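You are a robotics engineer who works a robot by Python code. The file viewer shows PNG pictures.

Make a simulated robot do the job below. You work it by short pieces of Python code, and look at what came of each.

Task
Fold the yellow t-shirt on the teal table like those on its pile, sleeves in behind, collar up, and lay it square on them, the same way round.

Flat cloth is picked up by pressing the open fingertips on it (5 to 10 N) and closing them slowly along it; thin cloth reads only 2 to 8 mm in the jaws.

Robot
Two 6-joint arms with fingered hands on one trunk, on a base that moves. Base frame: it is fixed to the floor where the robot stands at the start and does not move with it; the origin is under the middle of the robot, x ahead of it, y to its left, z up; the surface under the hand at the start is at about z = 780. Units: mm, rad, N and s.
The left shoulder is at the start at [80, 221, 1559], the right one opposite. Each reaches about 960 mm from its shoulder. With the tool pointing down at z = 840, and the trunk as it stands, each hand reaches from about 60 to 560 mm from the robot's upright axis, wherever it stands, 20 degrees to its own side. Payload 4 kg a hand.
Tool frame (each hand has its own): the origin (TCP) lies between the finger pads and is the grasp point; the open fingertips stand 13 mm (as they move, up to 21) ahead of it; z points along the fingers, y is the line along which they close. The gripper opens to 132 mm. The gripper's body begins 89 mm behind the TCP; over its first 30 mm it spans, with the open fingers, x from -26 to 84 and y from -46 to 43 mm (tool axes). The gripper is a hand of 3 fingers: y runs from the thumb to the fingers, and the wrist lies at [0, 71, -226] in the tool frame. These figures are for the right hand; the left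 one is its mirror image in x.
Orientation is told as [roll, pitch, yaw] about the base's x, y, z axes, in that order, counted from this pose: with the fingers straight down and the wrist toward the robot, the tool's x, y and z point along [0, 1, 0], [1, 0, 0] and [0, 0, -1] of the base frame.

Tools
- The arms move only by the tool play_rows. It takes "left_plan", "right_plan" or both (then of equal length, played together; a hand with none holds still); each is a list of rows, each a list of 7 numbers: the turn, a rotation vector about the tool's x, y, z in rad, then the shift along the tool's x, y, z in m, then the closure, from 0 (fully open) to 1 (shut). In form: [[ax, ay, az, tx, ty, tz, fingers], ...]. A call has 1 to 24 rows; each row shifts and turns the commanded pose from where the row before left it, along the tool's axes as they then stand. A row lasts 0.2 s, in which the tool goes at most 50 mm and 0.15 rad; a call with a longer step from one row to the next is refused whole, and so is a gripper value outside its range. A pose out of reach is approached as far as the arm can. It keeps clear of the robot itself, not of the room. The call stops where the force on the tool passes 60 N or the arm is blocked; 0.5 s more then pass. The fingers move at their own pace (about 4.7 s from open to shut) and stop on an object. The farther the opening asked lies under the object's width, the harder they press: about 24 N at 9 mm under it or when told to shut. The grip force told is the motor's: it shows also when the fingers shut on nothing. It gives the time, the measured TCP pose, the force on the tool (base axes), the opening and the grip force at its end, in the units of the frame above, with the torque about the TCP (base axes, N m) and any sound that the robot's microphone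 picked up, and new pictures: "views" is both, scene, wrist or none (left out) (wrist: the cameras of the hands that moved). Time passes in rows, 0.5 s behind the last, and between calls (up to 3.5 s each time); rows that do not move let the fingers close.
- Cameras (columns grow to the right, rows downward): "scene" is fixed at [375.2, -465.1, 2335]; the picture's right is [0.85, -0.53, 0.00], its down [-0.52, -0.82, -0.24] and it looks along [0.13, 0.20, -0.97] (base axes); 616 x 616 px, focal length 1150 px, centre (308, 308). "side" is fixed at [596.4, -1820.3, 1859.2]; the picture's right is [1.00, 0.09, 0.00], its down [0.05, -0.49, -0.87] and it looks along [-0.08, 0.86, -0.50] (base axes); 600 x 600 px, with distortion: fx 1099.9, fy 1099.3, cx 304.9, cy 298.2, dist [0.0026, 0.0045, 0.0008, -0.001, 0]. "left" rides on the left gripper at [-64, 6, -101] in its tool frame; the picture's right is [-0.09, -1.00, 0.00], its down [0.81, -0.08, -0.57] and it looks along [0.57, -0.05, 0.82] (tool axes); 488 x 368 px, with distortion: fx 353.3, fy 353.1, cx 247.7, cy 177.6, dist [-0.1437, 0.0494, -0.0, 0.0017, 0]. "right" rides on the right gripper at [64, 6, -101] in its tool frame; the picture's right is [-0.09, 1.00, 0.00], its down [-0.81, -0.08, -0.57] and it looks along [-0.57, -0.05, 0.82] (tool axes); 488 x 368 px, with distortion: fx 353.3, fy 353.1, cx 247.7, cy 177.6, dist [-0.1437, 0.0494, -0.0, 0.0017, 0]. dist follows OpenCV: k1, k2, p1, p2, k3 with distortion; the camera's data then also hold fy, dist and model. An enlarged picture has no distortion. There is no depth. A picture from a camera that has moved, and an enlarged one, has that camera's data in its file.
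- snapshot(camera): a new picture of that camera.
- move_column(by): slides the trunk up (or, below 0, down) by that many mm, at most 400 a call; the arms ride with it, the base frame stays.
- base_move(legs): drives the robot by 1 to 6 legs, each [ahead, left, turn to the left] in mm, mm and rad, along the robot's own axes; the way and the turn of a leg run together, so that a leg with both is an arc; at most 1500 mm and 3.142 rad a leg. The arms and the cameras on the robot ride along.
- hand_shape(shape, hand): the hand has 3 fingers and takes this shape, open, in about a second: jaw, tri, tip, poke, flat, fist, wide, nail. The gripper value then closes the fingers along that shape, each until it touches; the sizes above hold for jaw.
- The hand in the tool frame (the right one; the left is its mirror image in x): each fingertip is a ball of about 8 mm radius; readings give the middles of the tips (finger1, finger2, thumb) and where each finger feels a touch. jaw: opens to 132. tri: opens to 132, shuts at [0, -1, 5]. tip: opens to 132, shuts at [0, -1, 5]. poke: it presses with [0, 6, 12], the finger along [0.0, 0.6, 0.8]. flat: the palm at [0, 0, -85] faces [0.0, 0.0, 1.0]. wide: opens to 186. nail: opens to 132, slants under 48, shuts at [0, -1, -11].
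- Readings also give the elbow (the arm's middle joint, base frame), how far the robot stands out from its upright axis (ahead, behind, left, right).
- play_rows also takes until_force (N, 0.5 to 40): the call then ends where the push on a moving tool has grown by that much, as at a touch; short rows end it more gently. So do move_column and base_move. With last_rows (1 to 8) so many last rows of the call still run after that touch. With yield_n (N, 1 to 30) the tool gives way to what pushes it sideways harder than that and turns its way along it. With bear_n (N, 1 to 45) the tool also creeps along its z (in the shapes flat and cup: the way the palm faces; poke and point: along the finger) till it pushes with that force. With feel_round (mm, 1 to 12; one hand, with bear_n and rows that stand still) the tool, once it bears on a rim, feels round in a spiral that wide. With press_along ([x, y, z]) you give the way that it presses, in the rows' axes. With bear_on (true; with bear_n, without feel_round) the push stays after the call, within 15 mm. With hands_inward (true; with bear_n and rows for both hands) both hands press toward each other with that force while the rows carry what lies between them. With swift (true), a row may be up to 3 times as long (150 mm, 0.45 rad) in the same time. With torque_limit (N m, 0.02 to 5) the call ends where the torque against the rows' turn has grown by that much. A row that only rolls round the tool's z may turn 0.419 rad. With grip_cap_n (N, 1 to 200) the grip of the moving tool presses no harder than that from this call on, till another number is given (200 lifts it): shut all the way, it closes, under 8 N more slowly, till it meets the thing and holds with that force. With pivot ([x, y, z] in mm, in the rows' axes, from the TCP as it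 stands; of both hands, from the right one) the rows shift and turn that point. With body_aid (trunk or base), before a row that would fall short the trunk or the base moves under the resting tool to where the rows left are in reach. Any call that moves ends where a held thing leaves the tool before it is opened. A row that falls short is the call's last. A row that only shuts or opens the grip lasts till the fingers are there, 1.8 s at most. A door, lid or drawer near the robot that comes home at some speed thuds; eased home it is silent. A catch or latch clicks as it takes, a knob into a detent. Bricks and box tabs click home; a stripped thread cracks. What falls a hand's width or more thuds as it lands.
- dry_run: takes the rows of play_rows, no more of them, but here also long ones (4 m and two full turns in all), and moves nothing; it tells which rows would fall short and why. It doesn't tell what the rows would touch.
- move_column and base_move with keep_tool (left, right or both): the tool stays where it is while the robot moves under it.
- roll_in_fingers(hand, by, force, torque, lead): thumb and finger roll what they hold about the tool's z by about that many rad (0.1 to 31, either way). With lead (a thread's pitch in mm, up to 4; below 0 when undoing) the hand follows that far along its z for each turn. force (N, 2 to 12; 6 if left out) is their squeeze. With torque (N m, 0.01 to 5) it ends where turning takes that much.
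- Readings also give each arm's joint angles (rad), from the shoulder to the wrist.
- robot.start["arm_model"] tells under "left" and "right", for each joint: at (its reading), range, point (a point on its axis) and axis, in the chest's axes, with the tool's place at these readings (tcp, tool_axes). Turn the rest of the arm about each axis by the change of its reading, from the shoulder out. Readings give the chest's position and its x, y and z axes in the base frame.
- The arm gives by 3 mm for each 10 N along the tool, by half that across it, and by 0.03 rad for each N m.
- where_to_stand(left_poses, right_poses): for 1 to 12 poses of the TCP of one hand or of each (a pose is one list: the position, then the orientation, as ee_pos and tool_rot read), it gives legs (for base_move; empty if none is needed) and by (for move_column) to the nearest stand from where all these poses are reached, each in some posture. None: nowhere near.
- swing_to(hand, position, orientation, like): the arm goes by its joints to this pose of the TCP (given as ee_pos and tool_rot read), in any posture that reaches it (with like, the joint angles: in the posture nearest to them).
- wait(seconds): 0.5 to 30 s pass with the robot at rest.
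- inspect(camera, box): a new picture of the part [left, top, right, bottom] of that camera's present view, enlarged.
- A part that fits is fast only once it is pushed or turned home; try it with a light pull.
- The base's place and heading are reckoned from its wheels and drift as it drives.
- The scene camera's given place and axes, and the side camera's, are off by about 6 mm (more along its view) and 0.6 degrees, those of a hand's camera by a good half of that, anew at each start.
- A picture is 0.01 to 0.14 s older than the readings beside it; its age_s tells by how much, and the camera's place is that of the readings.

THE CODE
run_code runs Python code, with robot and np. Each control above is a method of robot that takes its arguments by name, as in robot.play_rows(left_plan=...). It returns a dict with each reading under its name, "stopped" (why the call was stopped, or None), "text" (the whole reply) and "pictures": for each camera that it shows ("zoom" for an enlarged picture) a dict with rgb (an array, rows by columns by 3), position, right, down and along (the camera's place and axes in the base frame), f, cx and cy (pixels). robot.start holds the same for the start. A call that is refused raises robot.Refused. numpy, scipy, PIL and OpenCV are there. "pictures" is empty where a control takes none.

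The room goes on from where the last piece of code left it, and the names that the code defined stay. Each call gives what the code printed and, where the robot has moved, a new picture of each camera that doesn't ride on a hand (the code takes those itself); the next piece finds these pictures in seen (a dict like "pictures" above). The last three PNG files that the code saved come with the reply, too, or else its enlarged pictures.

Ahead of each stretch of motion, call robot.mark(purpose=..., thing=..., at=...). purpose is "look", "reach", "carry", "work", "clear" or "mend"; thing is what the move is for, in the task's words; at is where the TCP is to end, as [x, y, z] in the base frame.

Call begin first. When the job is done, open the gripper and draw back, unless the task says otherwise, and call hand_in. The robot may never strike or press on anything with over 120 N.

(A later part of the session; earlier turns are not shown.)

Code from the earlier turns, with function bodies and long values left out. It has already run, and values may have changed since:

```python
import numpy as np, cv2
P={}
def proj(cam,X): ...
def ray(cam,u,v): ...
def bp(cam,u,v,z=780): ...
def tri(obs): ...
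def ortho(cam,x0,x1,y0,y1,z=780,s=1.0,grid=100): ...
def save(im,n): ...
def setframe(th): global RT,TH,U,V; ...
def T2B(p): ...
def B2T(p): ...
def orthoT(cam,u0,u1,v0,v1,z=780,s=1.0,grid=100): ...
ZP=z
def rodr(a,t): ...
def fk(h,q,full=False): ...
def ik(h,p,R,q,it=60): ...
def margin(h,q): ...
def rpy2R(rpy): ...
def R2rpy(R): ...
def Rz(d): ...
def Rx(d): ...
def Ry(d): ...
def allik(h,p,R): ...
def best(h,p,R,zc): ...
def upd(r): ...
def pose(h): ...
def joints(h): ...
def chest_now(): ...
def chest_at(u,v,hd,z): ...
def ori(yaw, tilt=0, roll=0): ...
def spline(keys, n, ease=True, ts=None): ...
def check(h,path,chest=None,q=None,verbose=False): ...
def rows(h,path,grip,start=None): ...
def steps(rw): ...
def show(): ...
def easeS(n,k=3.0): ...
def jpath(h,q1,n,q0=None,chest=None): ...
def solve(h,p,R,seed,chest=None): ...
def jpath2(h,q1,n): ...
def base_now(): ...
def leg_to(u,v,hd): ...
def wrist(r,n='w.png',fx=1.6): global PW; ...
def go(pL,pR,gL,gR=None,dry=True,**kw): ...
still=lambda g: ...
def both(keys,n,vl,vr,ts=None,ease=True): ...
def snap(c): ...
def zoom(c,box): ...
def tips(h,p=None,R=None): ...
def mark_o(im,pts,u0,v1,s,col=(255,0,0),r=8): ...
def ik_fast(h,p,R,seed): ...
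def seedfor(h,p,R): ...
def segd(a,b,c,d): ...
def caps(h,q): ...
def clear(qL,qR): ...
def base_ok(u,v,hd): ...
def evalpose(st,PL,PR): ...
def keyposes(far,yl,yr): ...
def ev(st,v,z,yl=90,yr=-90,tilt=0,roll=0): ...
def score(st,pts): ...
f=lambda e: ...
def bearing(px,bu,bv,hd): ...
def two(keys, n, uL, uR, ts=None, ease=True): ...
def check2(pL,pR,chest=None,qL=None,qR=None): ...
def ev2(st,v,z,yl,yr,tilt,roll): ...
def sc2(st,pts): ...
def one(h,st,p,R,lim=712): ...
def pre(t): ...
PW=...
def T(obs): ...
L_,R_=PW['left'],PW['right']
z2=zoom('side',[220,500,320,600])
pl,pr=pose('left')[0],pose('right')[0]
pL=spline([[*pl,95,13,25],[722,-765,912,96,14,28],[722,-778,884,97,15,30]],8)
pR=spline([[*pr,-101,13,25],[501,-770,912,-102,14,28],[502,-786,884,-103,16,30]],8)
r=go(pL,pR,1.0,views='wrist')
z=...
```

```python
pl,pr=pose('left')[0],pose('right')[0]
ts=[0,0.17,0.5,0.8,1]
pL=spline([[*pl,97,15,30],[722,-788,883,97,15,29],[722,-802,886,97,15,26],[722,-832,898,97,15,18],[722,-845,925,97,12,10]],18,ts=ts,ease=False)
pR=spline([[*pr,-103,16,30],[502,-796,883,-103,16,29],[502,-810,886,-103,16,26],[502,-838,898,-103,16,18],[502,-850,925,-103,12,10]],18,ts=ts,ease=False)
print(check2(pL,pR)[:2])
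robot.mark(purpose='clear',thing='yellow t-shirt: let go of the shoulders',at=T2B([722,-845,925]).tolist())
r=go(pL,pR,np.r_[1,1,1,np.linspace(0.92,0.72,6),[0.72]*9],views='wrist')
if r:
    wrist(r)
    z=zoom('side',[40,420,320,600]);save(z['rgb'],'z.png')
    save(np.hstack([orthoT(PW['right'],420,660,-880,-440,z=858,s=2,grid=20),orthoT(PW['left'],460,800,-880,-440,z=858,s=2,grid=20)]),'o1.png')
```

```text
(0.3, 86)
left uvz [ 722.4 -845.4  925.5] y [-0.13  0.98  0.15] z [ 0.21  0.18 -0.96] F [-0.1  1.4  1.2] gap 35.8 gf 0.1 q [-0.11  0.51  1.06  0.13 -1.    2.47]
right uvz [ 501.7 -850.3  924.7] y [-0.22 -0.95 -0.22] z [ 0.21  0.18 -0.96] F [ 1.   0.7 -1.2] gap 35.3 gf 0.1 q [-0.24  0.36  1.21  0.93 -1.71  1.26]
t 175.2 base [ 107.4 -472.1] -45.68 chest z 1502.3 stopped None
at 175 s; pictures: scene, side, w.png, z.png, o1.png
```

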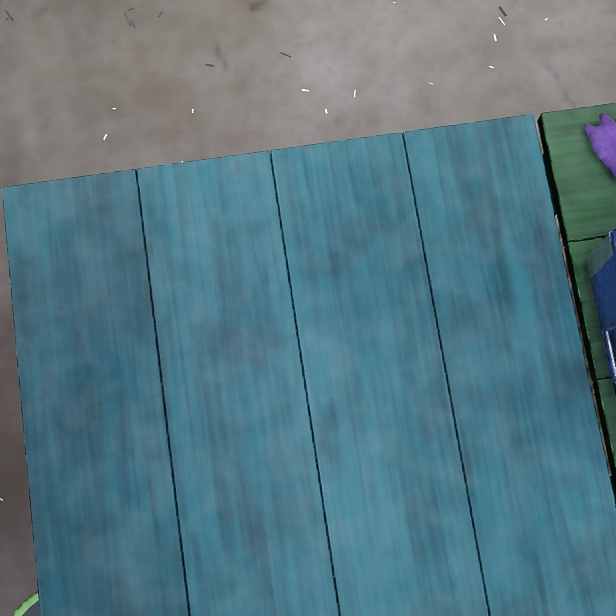

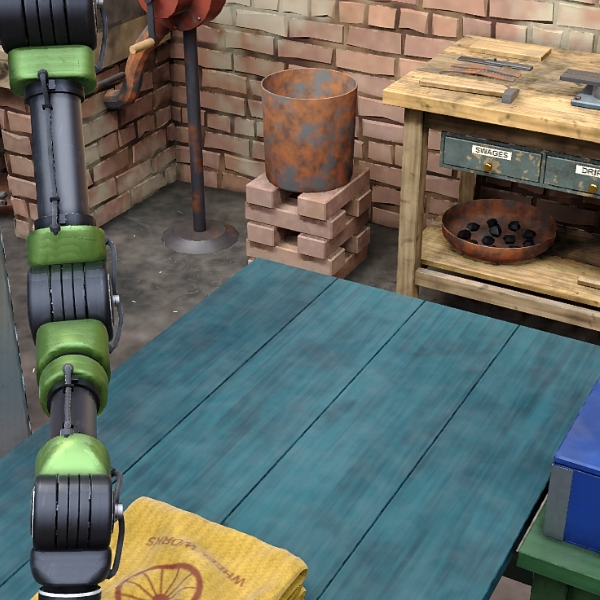

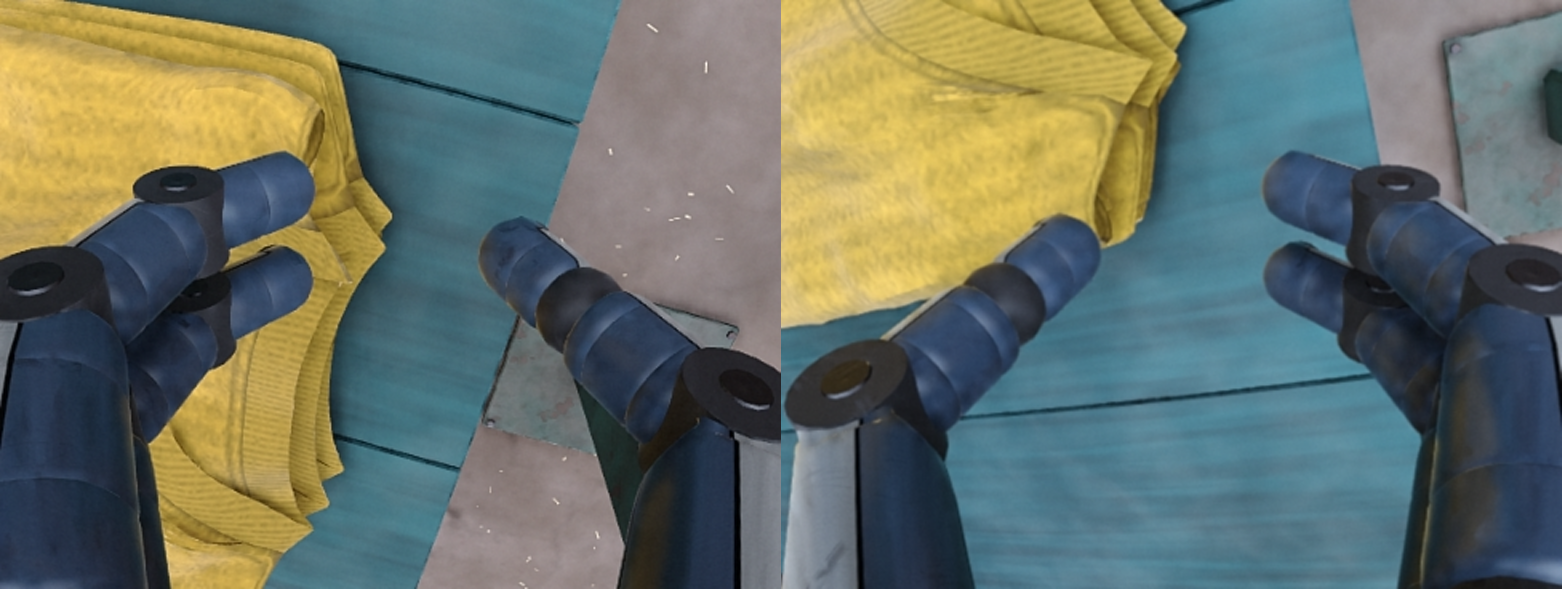

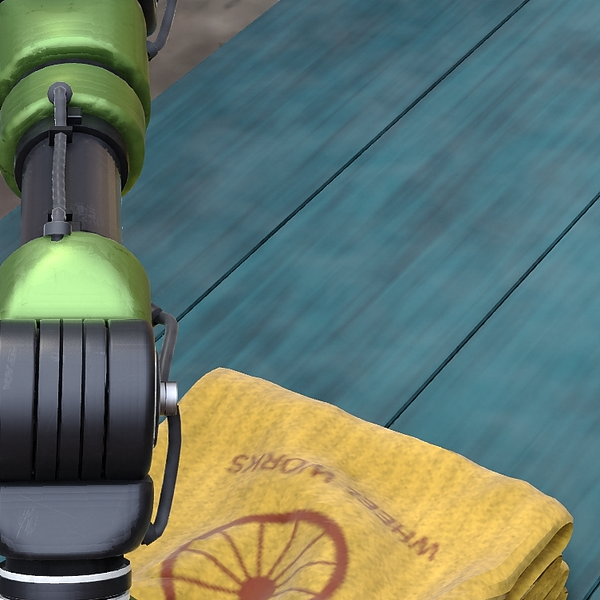

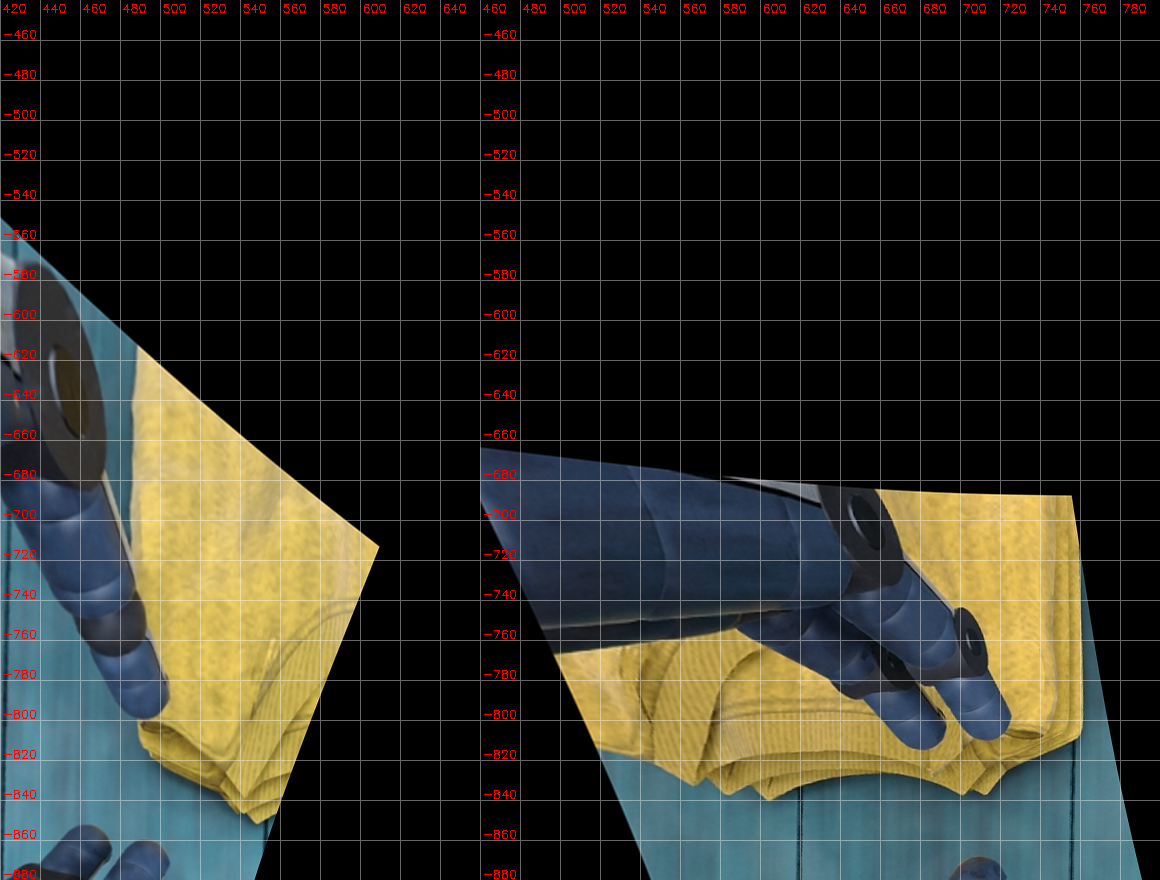

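```python
pl,pr=pose('left')[0],pose('right')[0]
pL=spline([[*pl,97,12,10],[712,-800,1000,95,8,5],[690,-660,1075,92,6,0]],14,ts=[0,0.35,1])
pR=spline([[*pr,-103,12,10],[480,-848,975,-106,12,6],[410,-835,1020,-112,14,0]],14,ts=[0,0.4,1])
print(check2(pL,pR)[:2])
robot.mark(purpose='clear',thing='yellow t-shirt: draw back from the pile',at=T2B([690,-660,1075]).tolist())
r=go(pL,pR,np.linspace(0.66,0,14),views='wrist')
if r:
    wrist(r)
    z=zoom('side',[30,420,330,600]);save(z['rgb'],'z.png')
    save(orthoT(PW['left'],420,820,-880,-420,z=858,s=2.2,grid=20),'o1.png')
```

```text
(0.17, 89)
left uvz [ 690.9 -659.7 1074.8] y [-0.03  1.   -0.  ] z [ 0.1   0.   -0.99] F [-0.4  0.2  0.2] gap 131.6 gf 0.1 q [ 0.24  0.17  2.    0.52 -1.65  2.3 ]
right uvz [ 409.9 -835.2 1020.1] y [-0.36 -0.93 -0.09] z [ 0.24  0.   -0.97] F [ 1.  -0.  -0.6] gap 131.3 gf 0.0 q [-0.21  0.07  1.92  0.85 -1.84  1.58]
t 178.5 base [ 107.4 -472.1] -45.68 chest z 1502.3 stopped None
at 179 s; pictures: scene, side, w.png, z.png, o1.png
```

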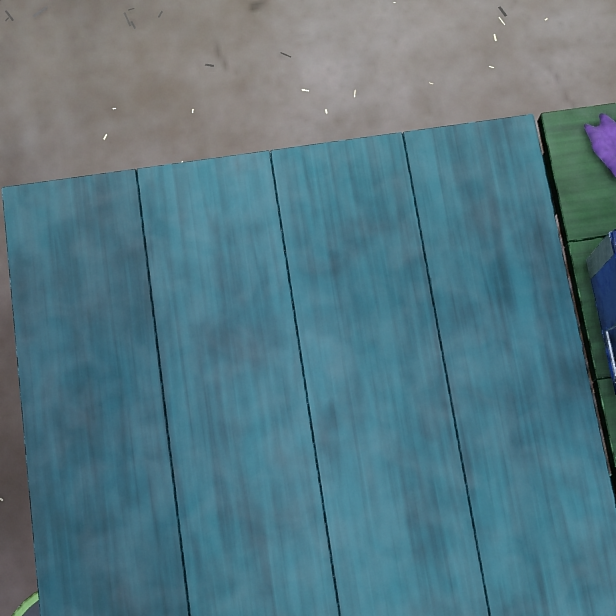

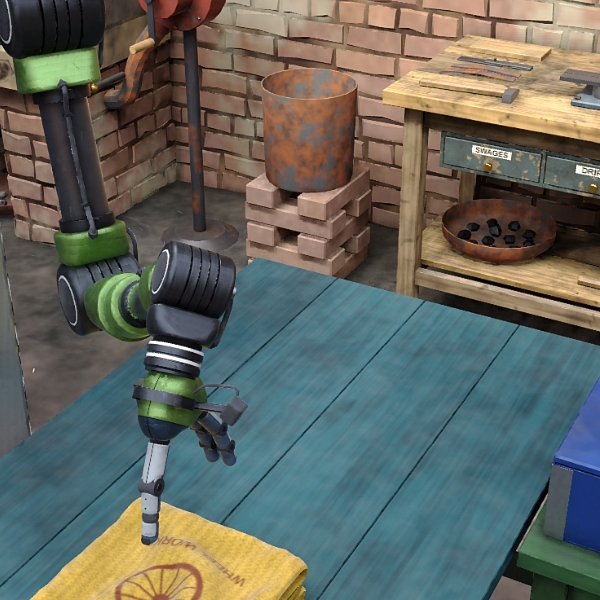

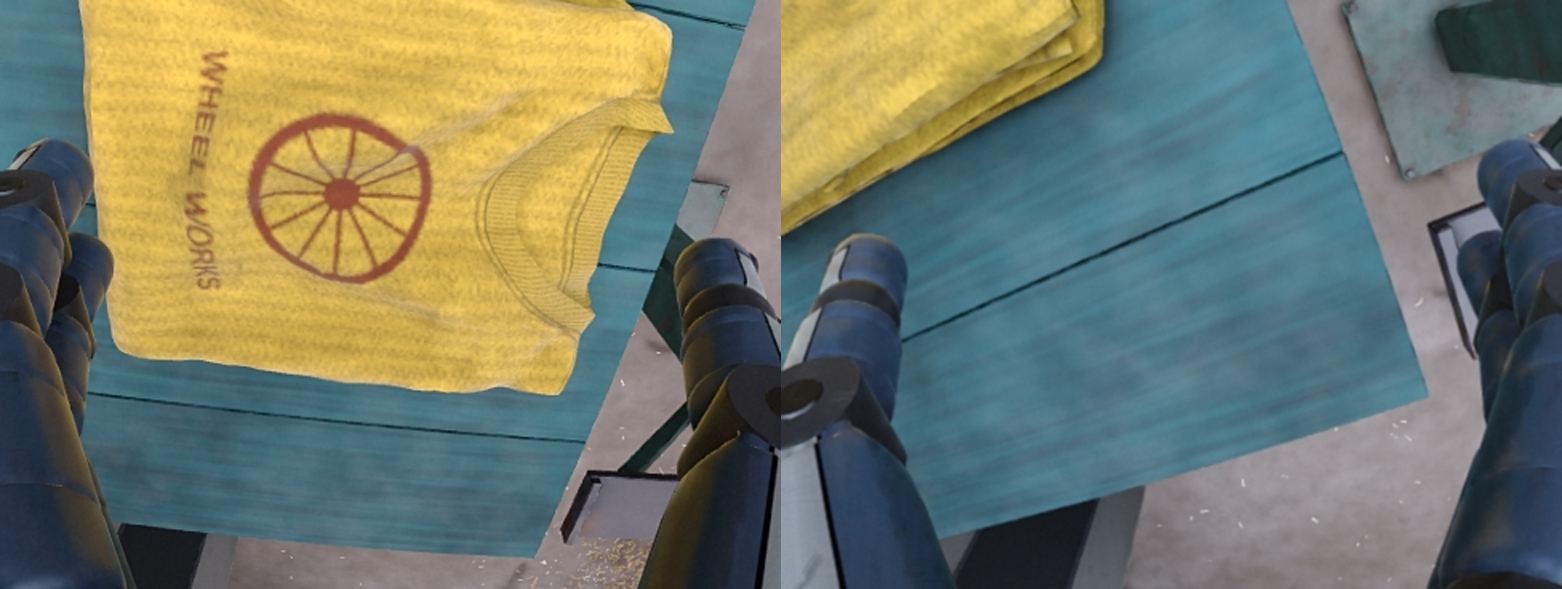

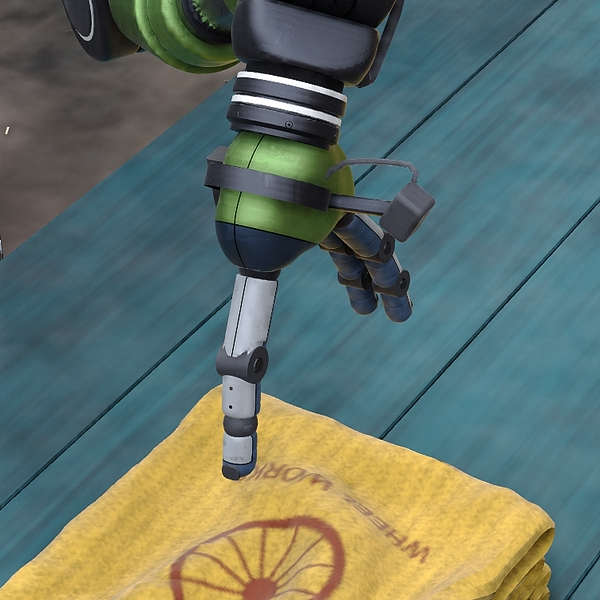

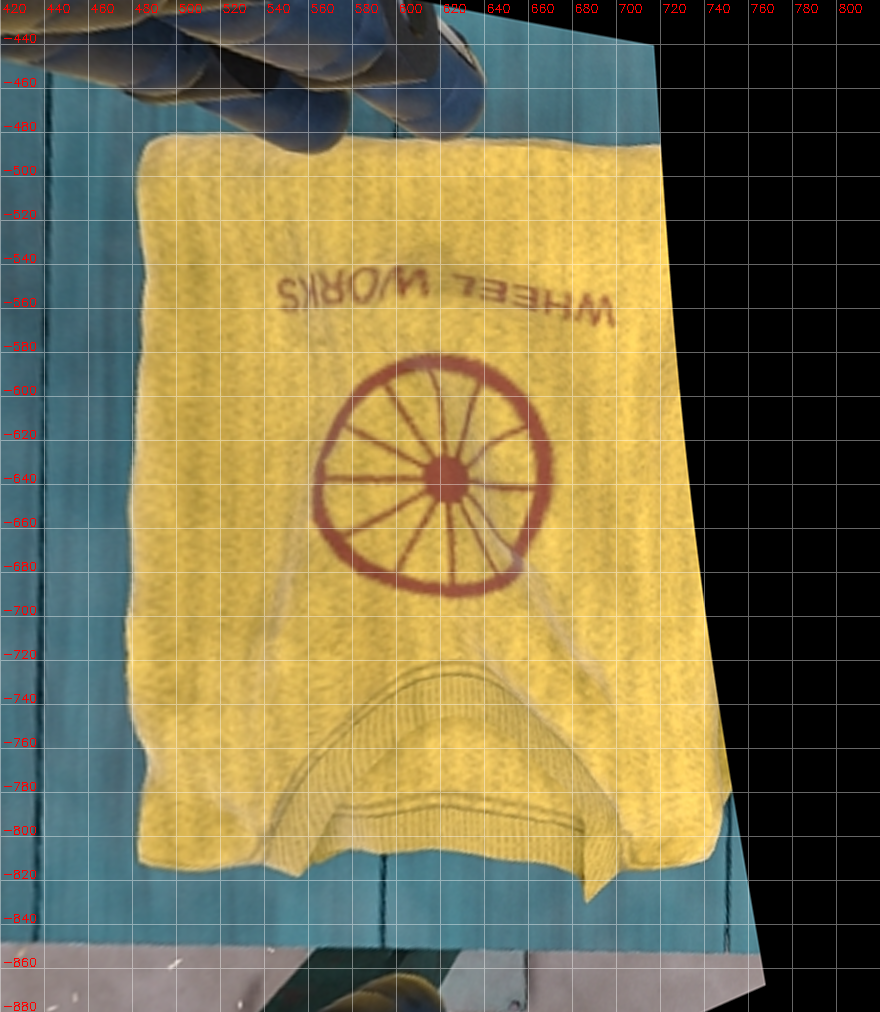

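```python
L_=PW['left']
print('hub',T([(z,257,592),(L_,342/1.6,194/1.6)]))
print('W',T([(z,429,552),(L_,215/1.6,52/1.6)]))
print('wheel foot',T([(z,298,521),(L_,254/1.6,198/1.6)]))
z2=zoom('side',[220,510,320,600])
save(np.hstack([ZP['rgb'],z2['rgb']]),'z.png')
ZR=zoom('right',[0,0,240,180]);save(cv2.resize(ZR['rgb'],None,fx=2,fy=2,interpolation=cv2.INTER_CUBIC),'z2.png')
a=snap('side')['rgb'];save(np.hstack([P['side']['rgb'],a]),'z3.png')
```

```text
hub (array([ 620., -637.,  846.]), [array([-3.1, -1.1]), array([-0.5, -2.1])])
W (array([ 698., -557.,  846.]), [array([-2.7,  0.4]), array([-1.2, -1.7])])
wheel foot (array([ 617., -585.,  860.]), [array([-2.5, -0.7]), array([-0.5, -1.8])])
at 179 s; pictures: z.png, z2.png, z3.png
```

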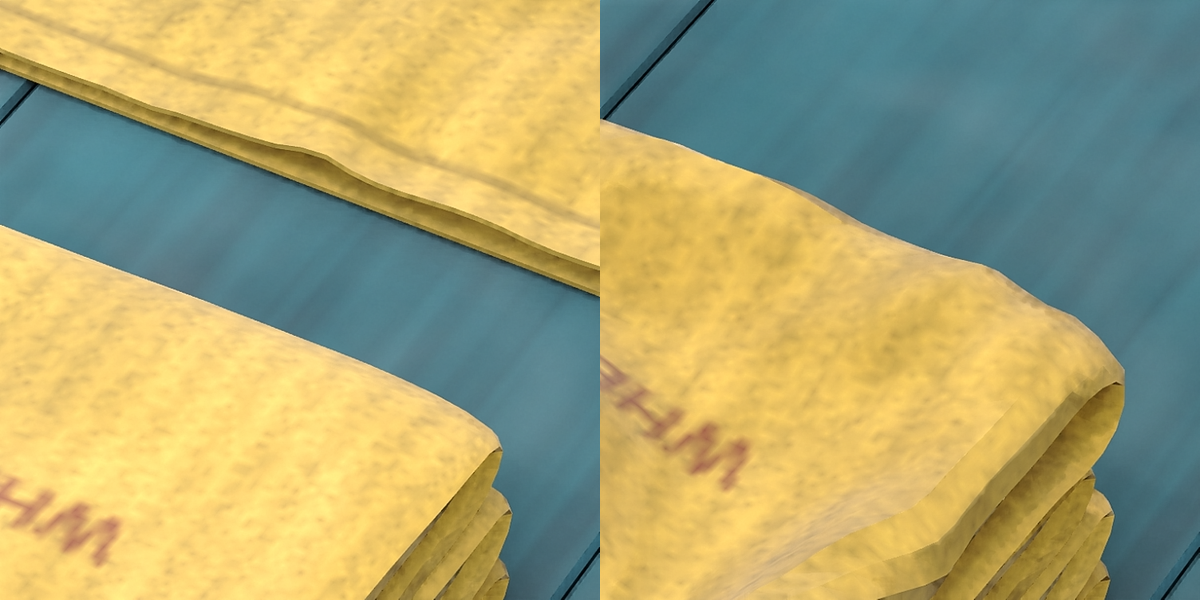

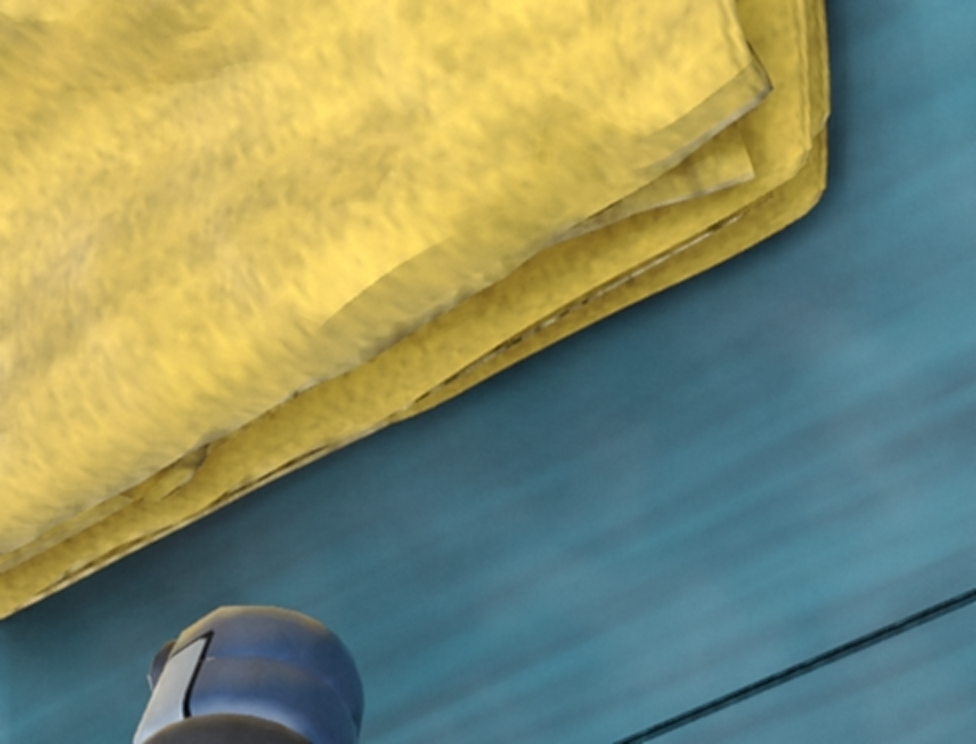

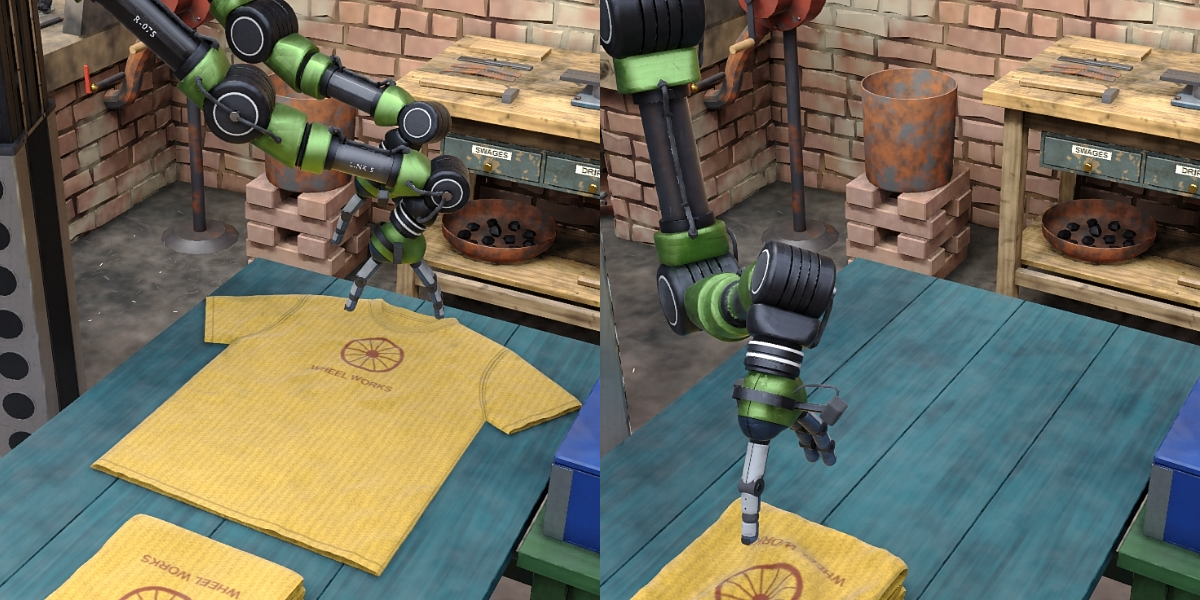

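```python
for px in [(210,392),(150,455),(90,510),(40,555)]:
    d=B2T(ray(z,*px));o=B2T(z['position']);print([np.round(o+d*(u-o[0])/d[0]) for u in(490,500)])
print('wheel far',T([(z,344,560),(L_,325/1.6,118/1.6)]),'wheel near',T([(z,176,575),(L_,338/1.6,280/1.6)]))
show()
```

```text
[array([ 490., -505.,  855.]), array([ 500., -517.,  868.])]
[array([ 490., -573.,  851.]), array([ 500., -584.,  864.])]
[array([ 490., -636.,  853.]), array([ 500., -646.,  866.])]
[array([ 490., -685.,  856.]), array([ 500., -694.,  869.])]
wheel far (array([ 678., -626.,  890.]), [array([-5.8, -0.9]), array([-1.6, -4.2])]) wheel near (array([ 554., -639.,  833.]), [array([-6.3, -4.2]), array([-0.2, -4.4])])
left uvz [ 690.9 -659.7 1074.8] y [-0.03  1.   -0.  ] z [ 0.1   0.   -0.99] F [-0.4  0.2  0.2] gap 131.6 gf 0.1 q [ 0.24  0.17  2.    0.52 -1.65  2.3 ]
right uvz [ 409.9 -835.2 1020.1] y [-0.36 -0.93 -0.09] z [ 0.24  0.   -0.97] F [ 1.  -0.  -0.6] gap 131.3 gf 0.0 q [-0.21  0.07  1.92  0.85 -1.84  1.58]
t 178.5 base [ 107.4 -472.1] -45.68 chest z 1502.3 stopped None
at 179 s; pictures: none, as the robot has not moved
```

Request:
hand_in()

```text
Handed in.
```

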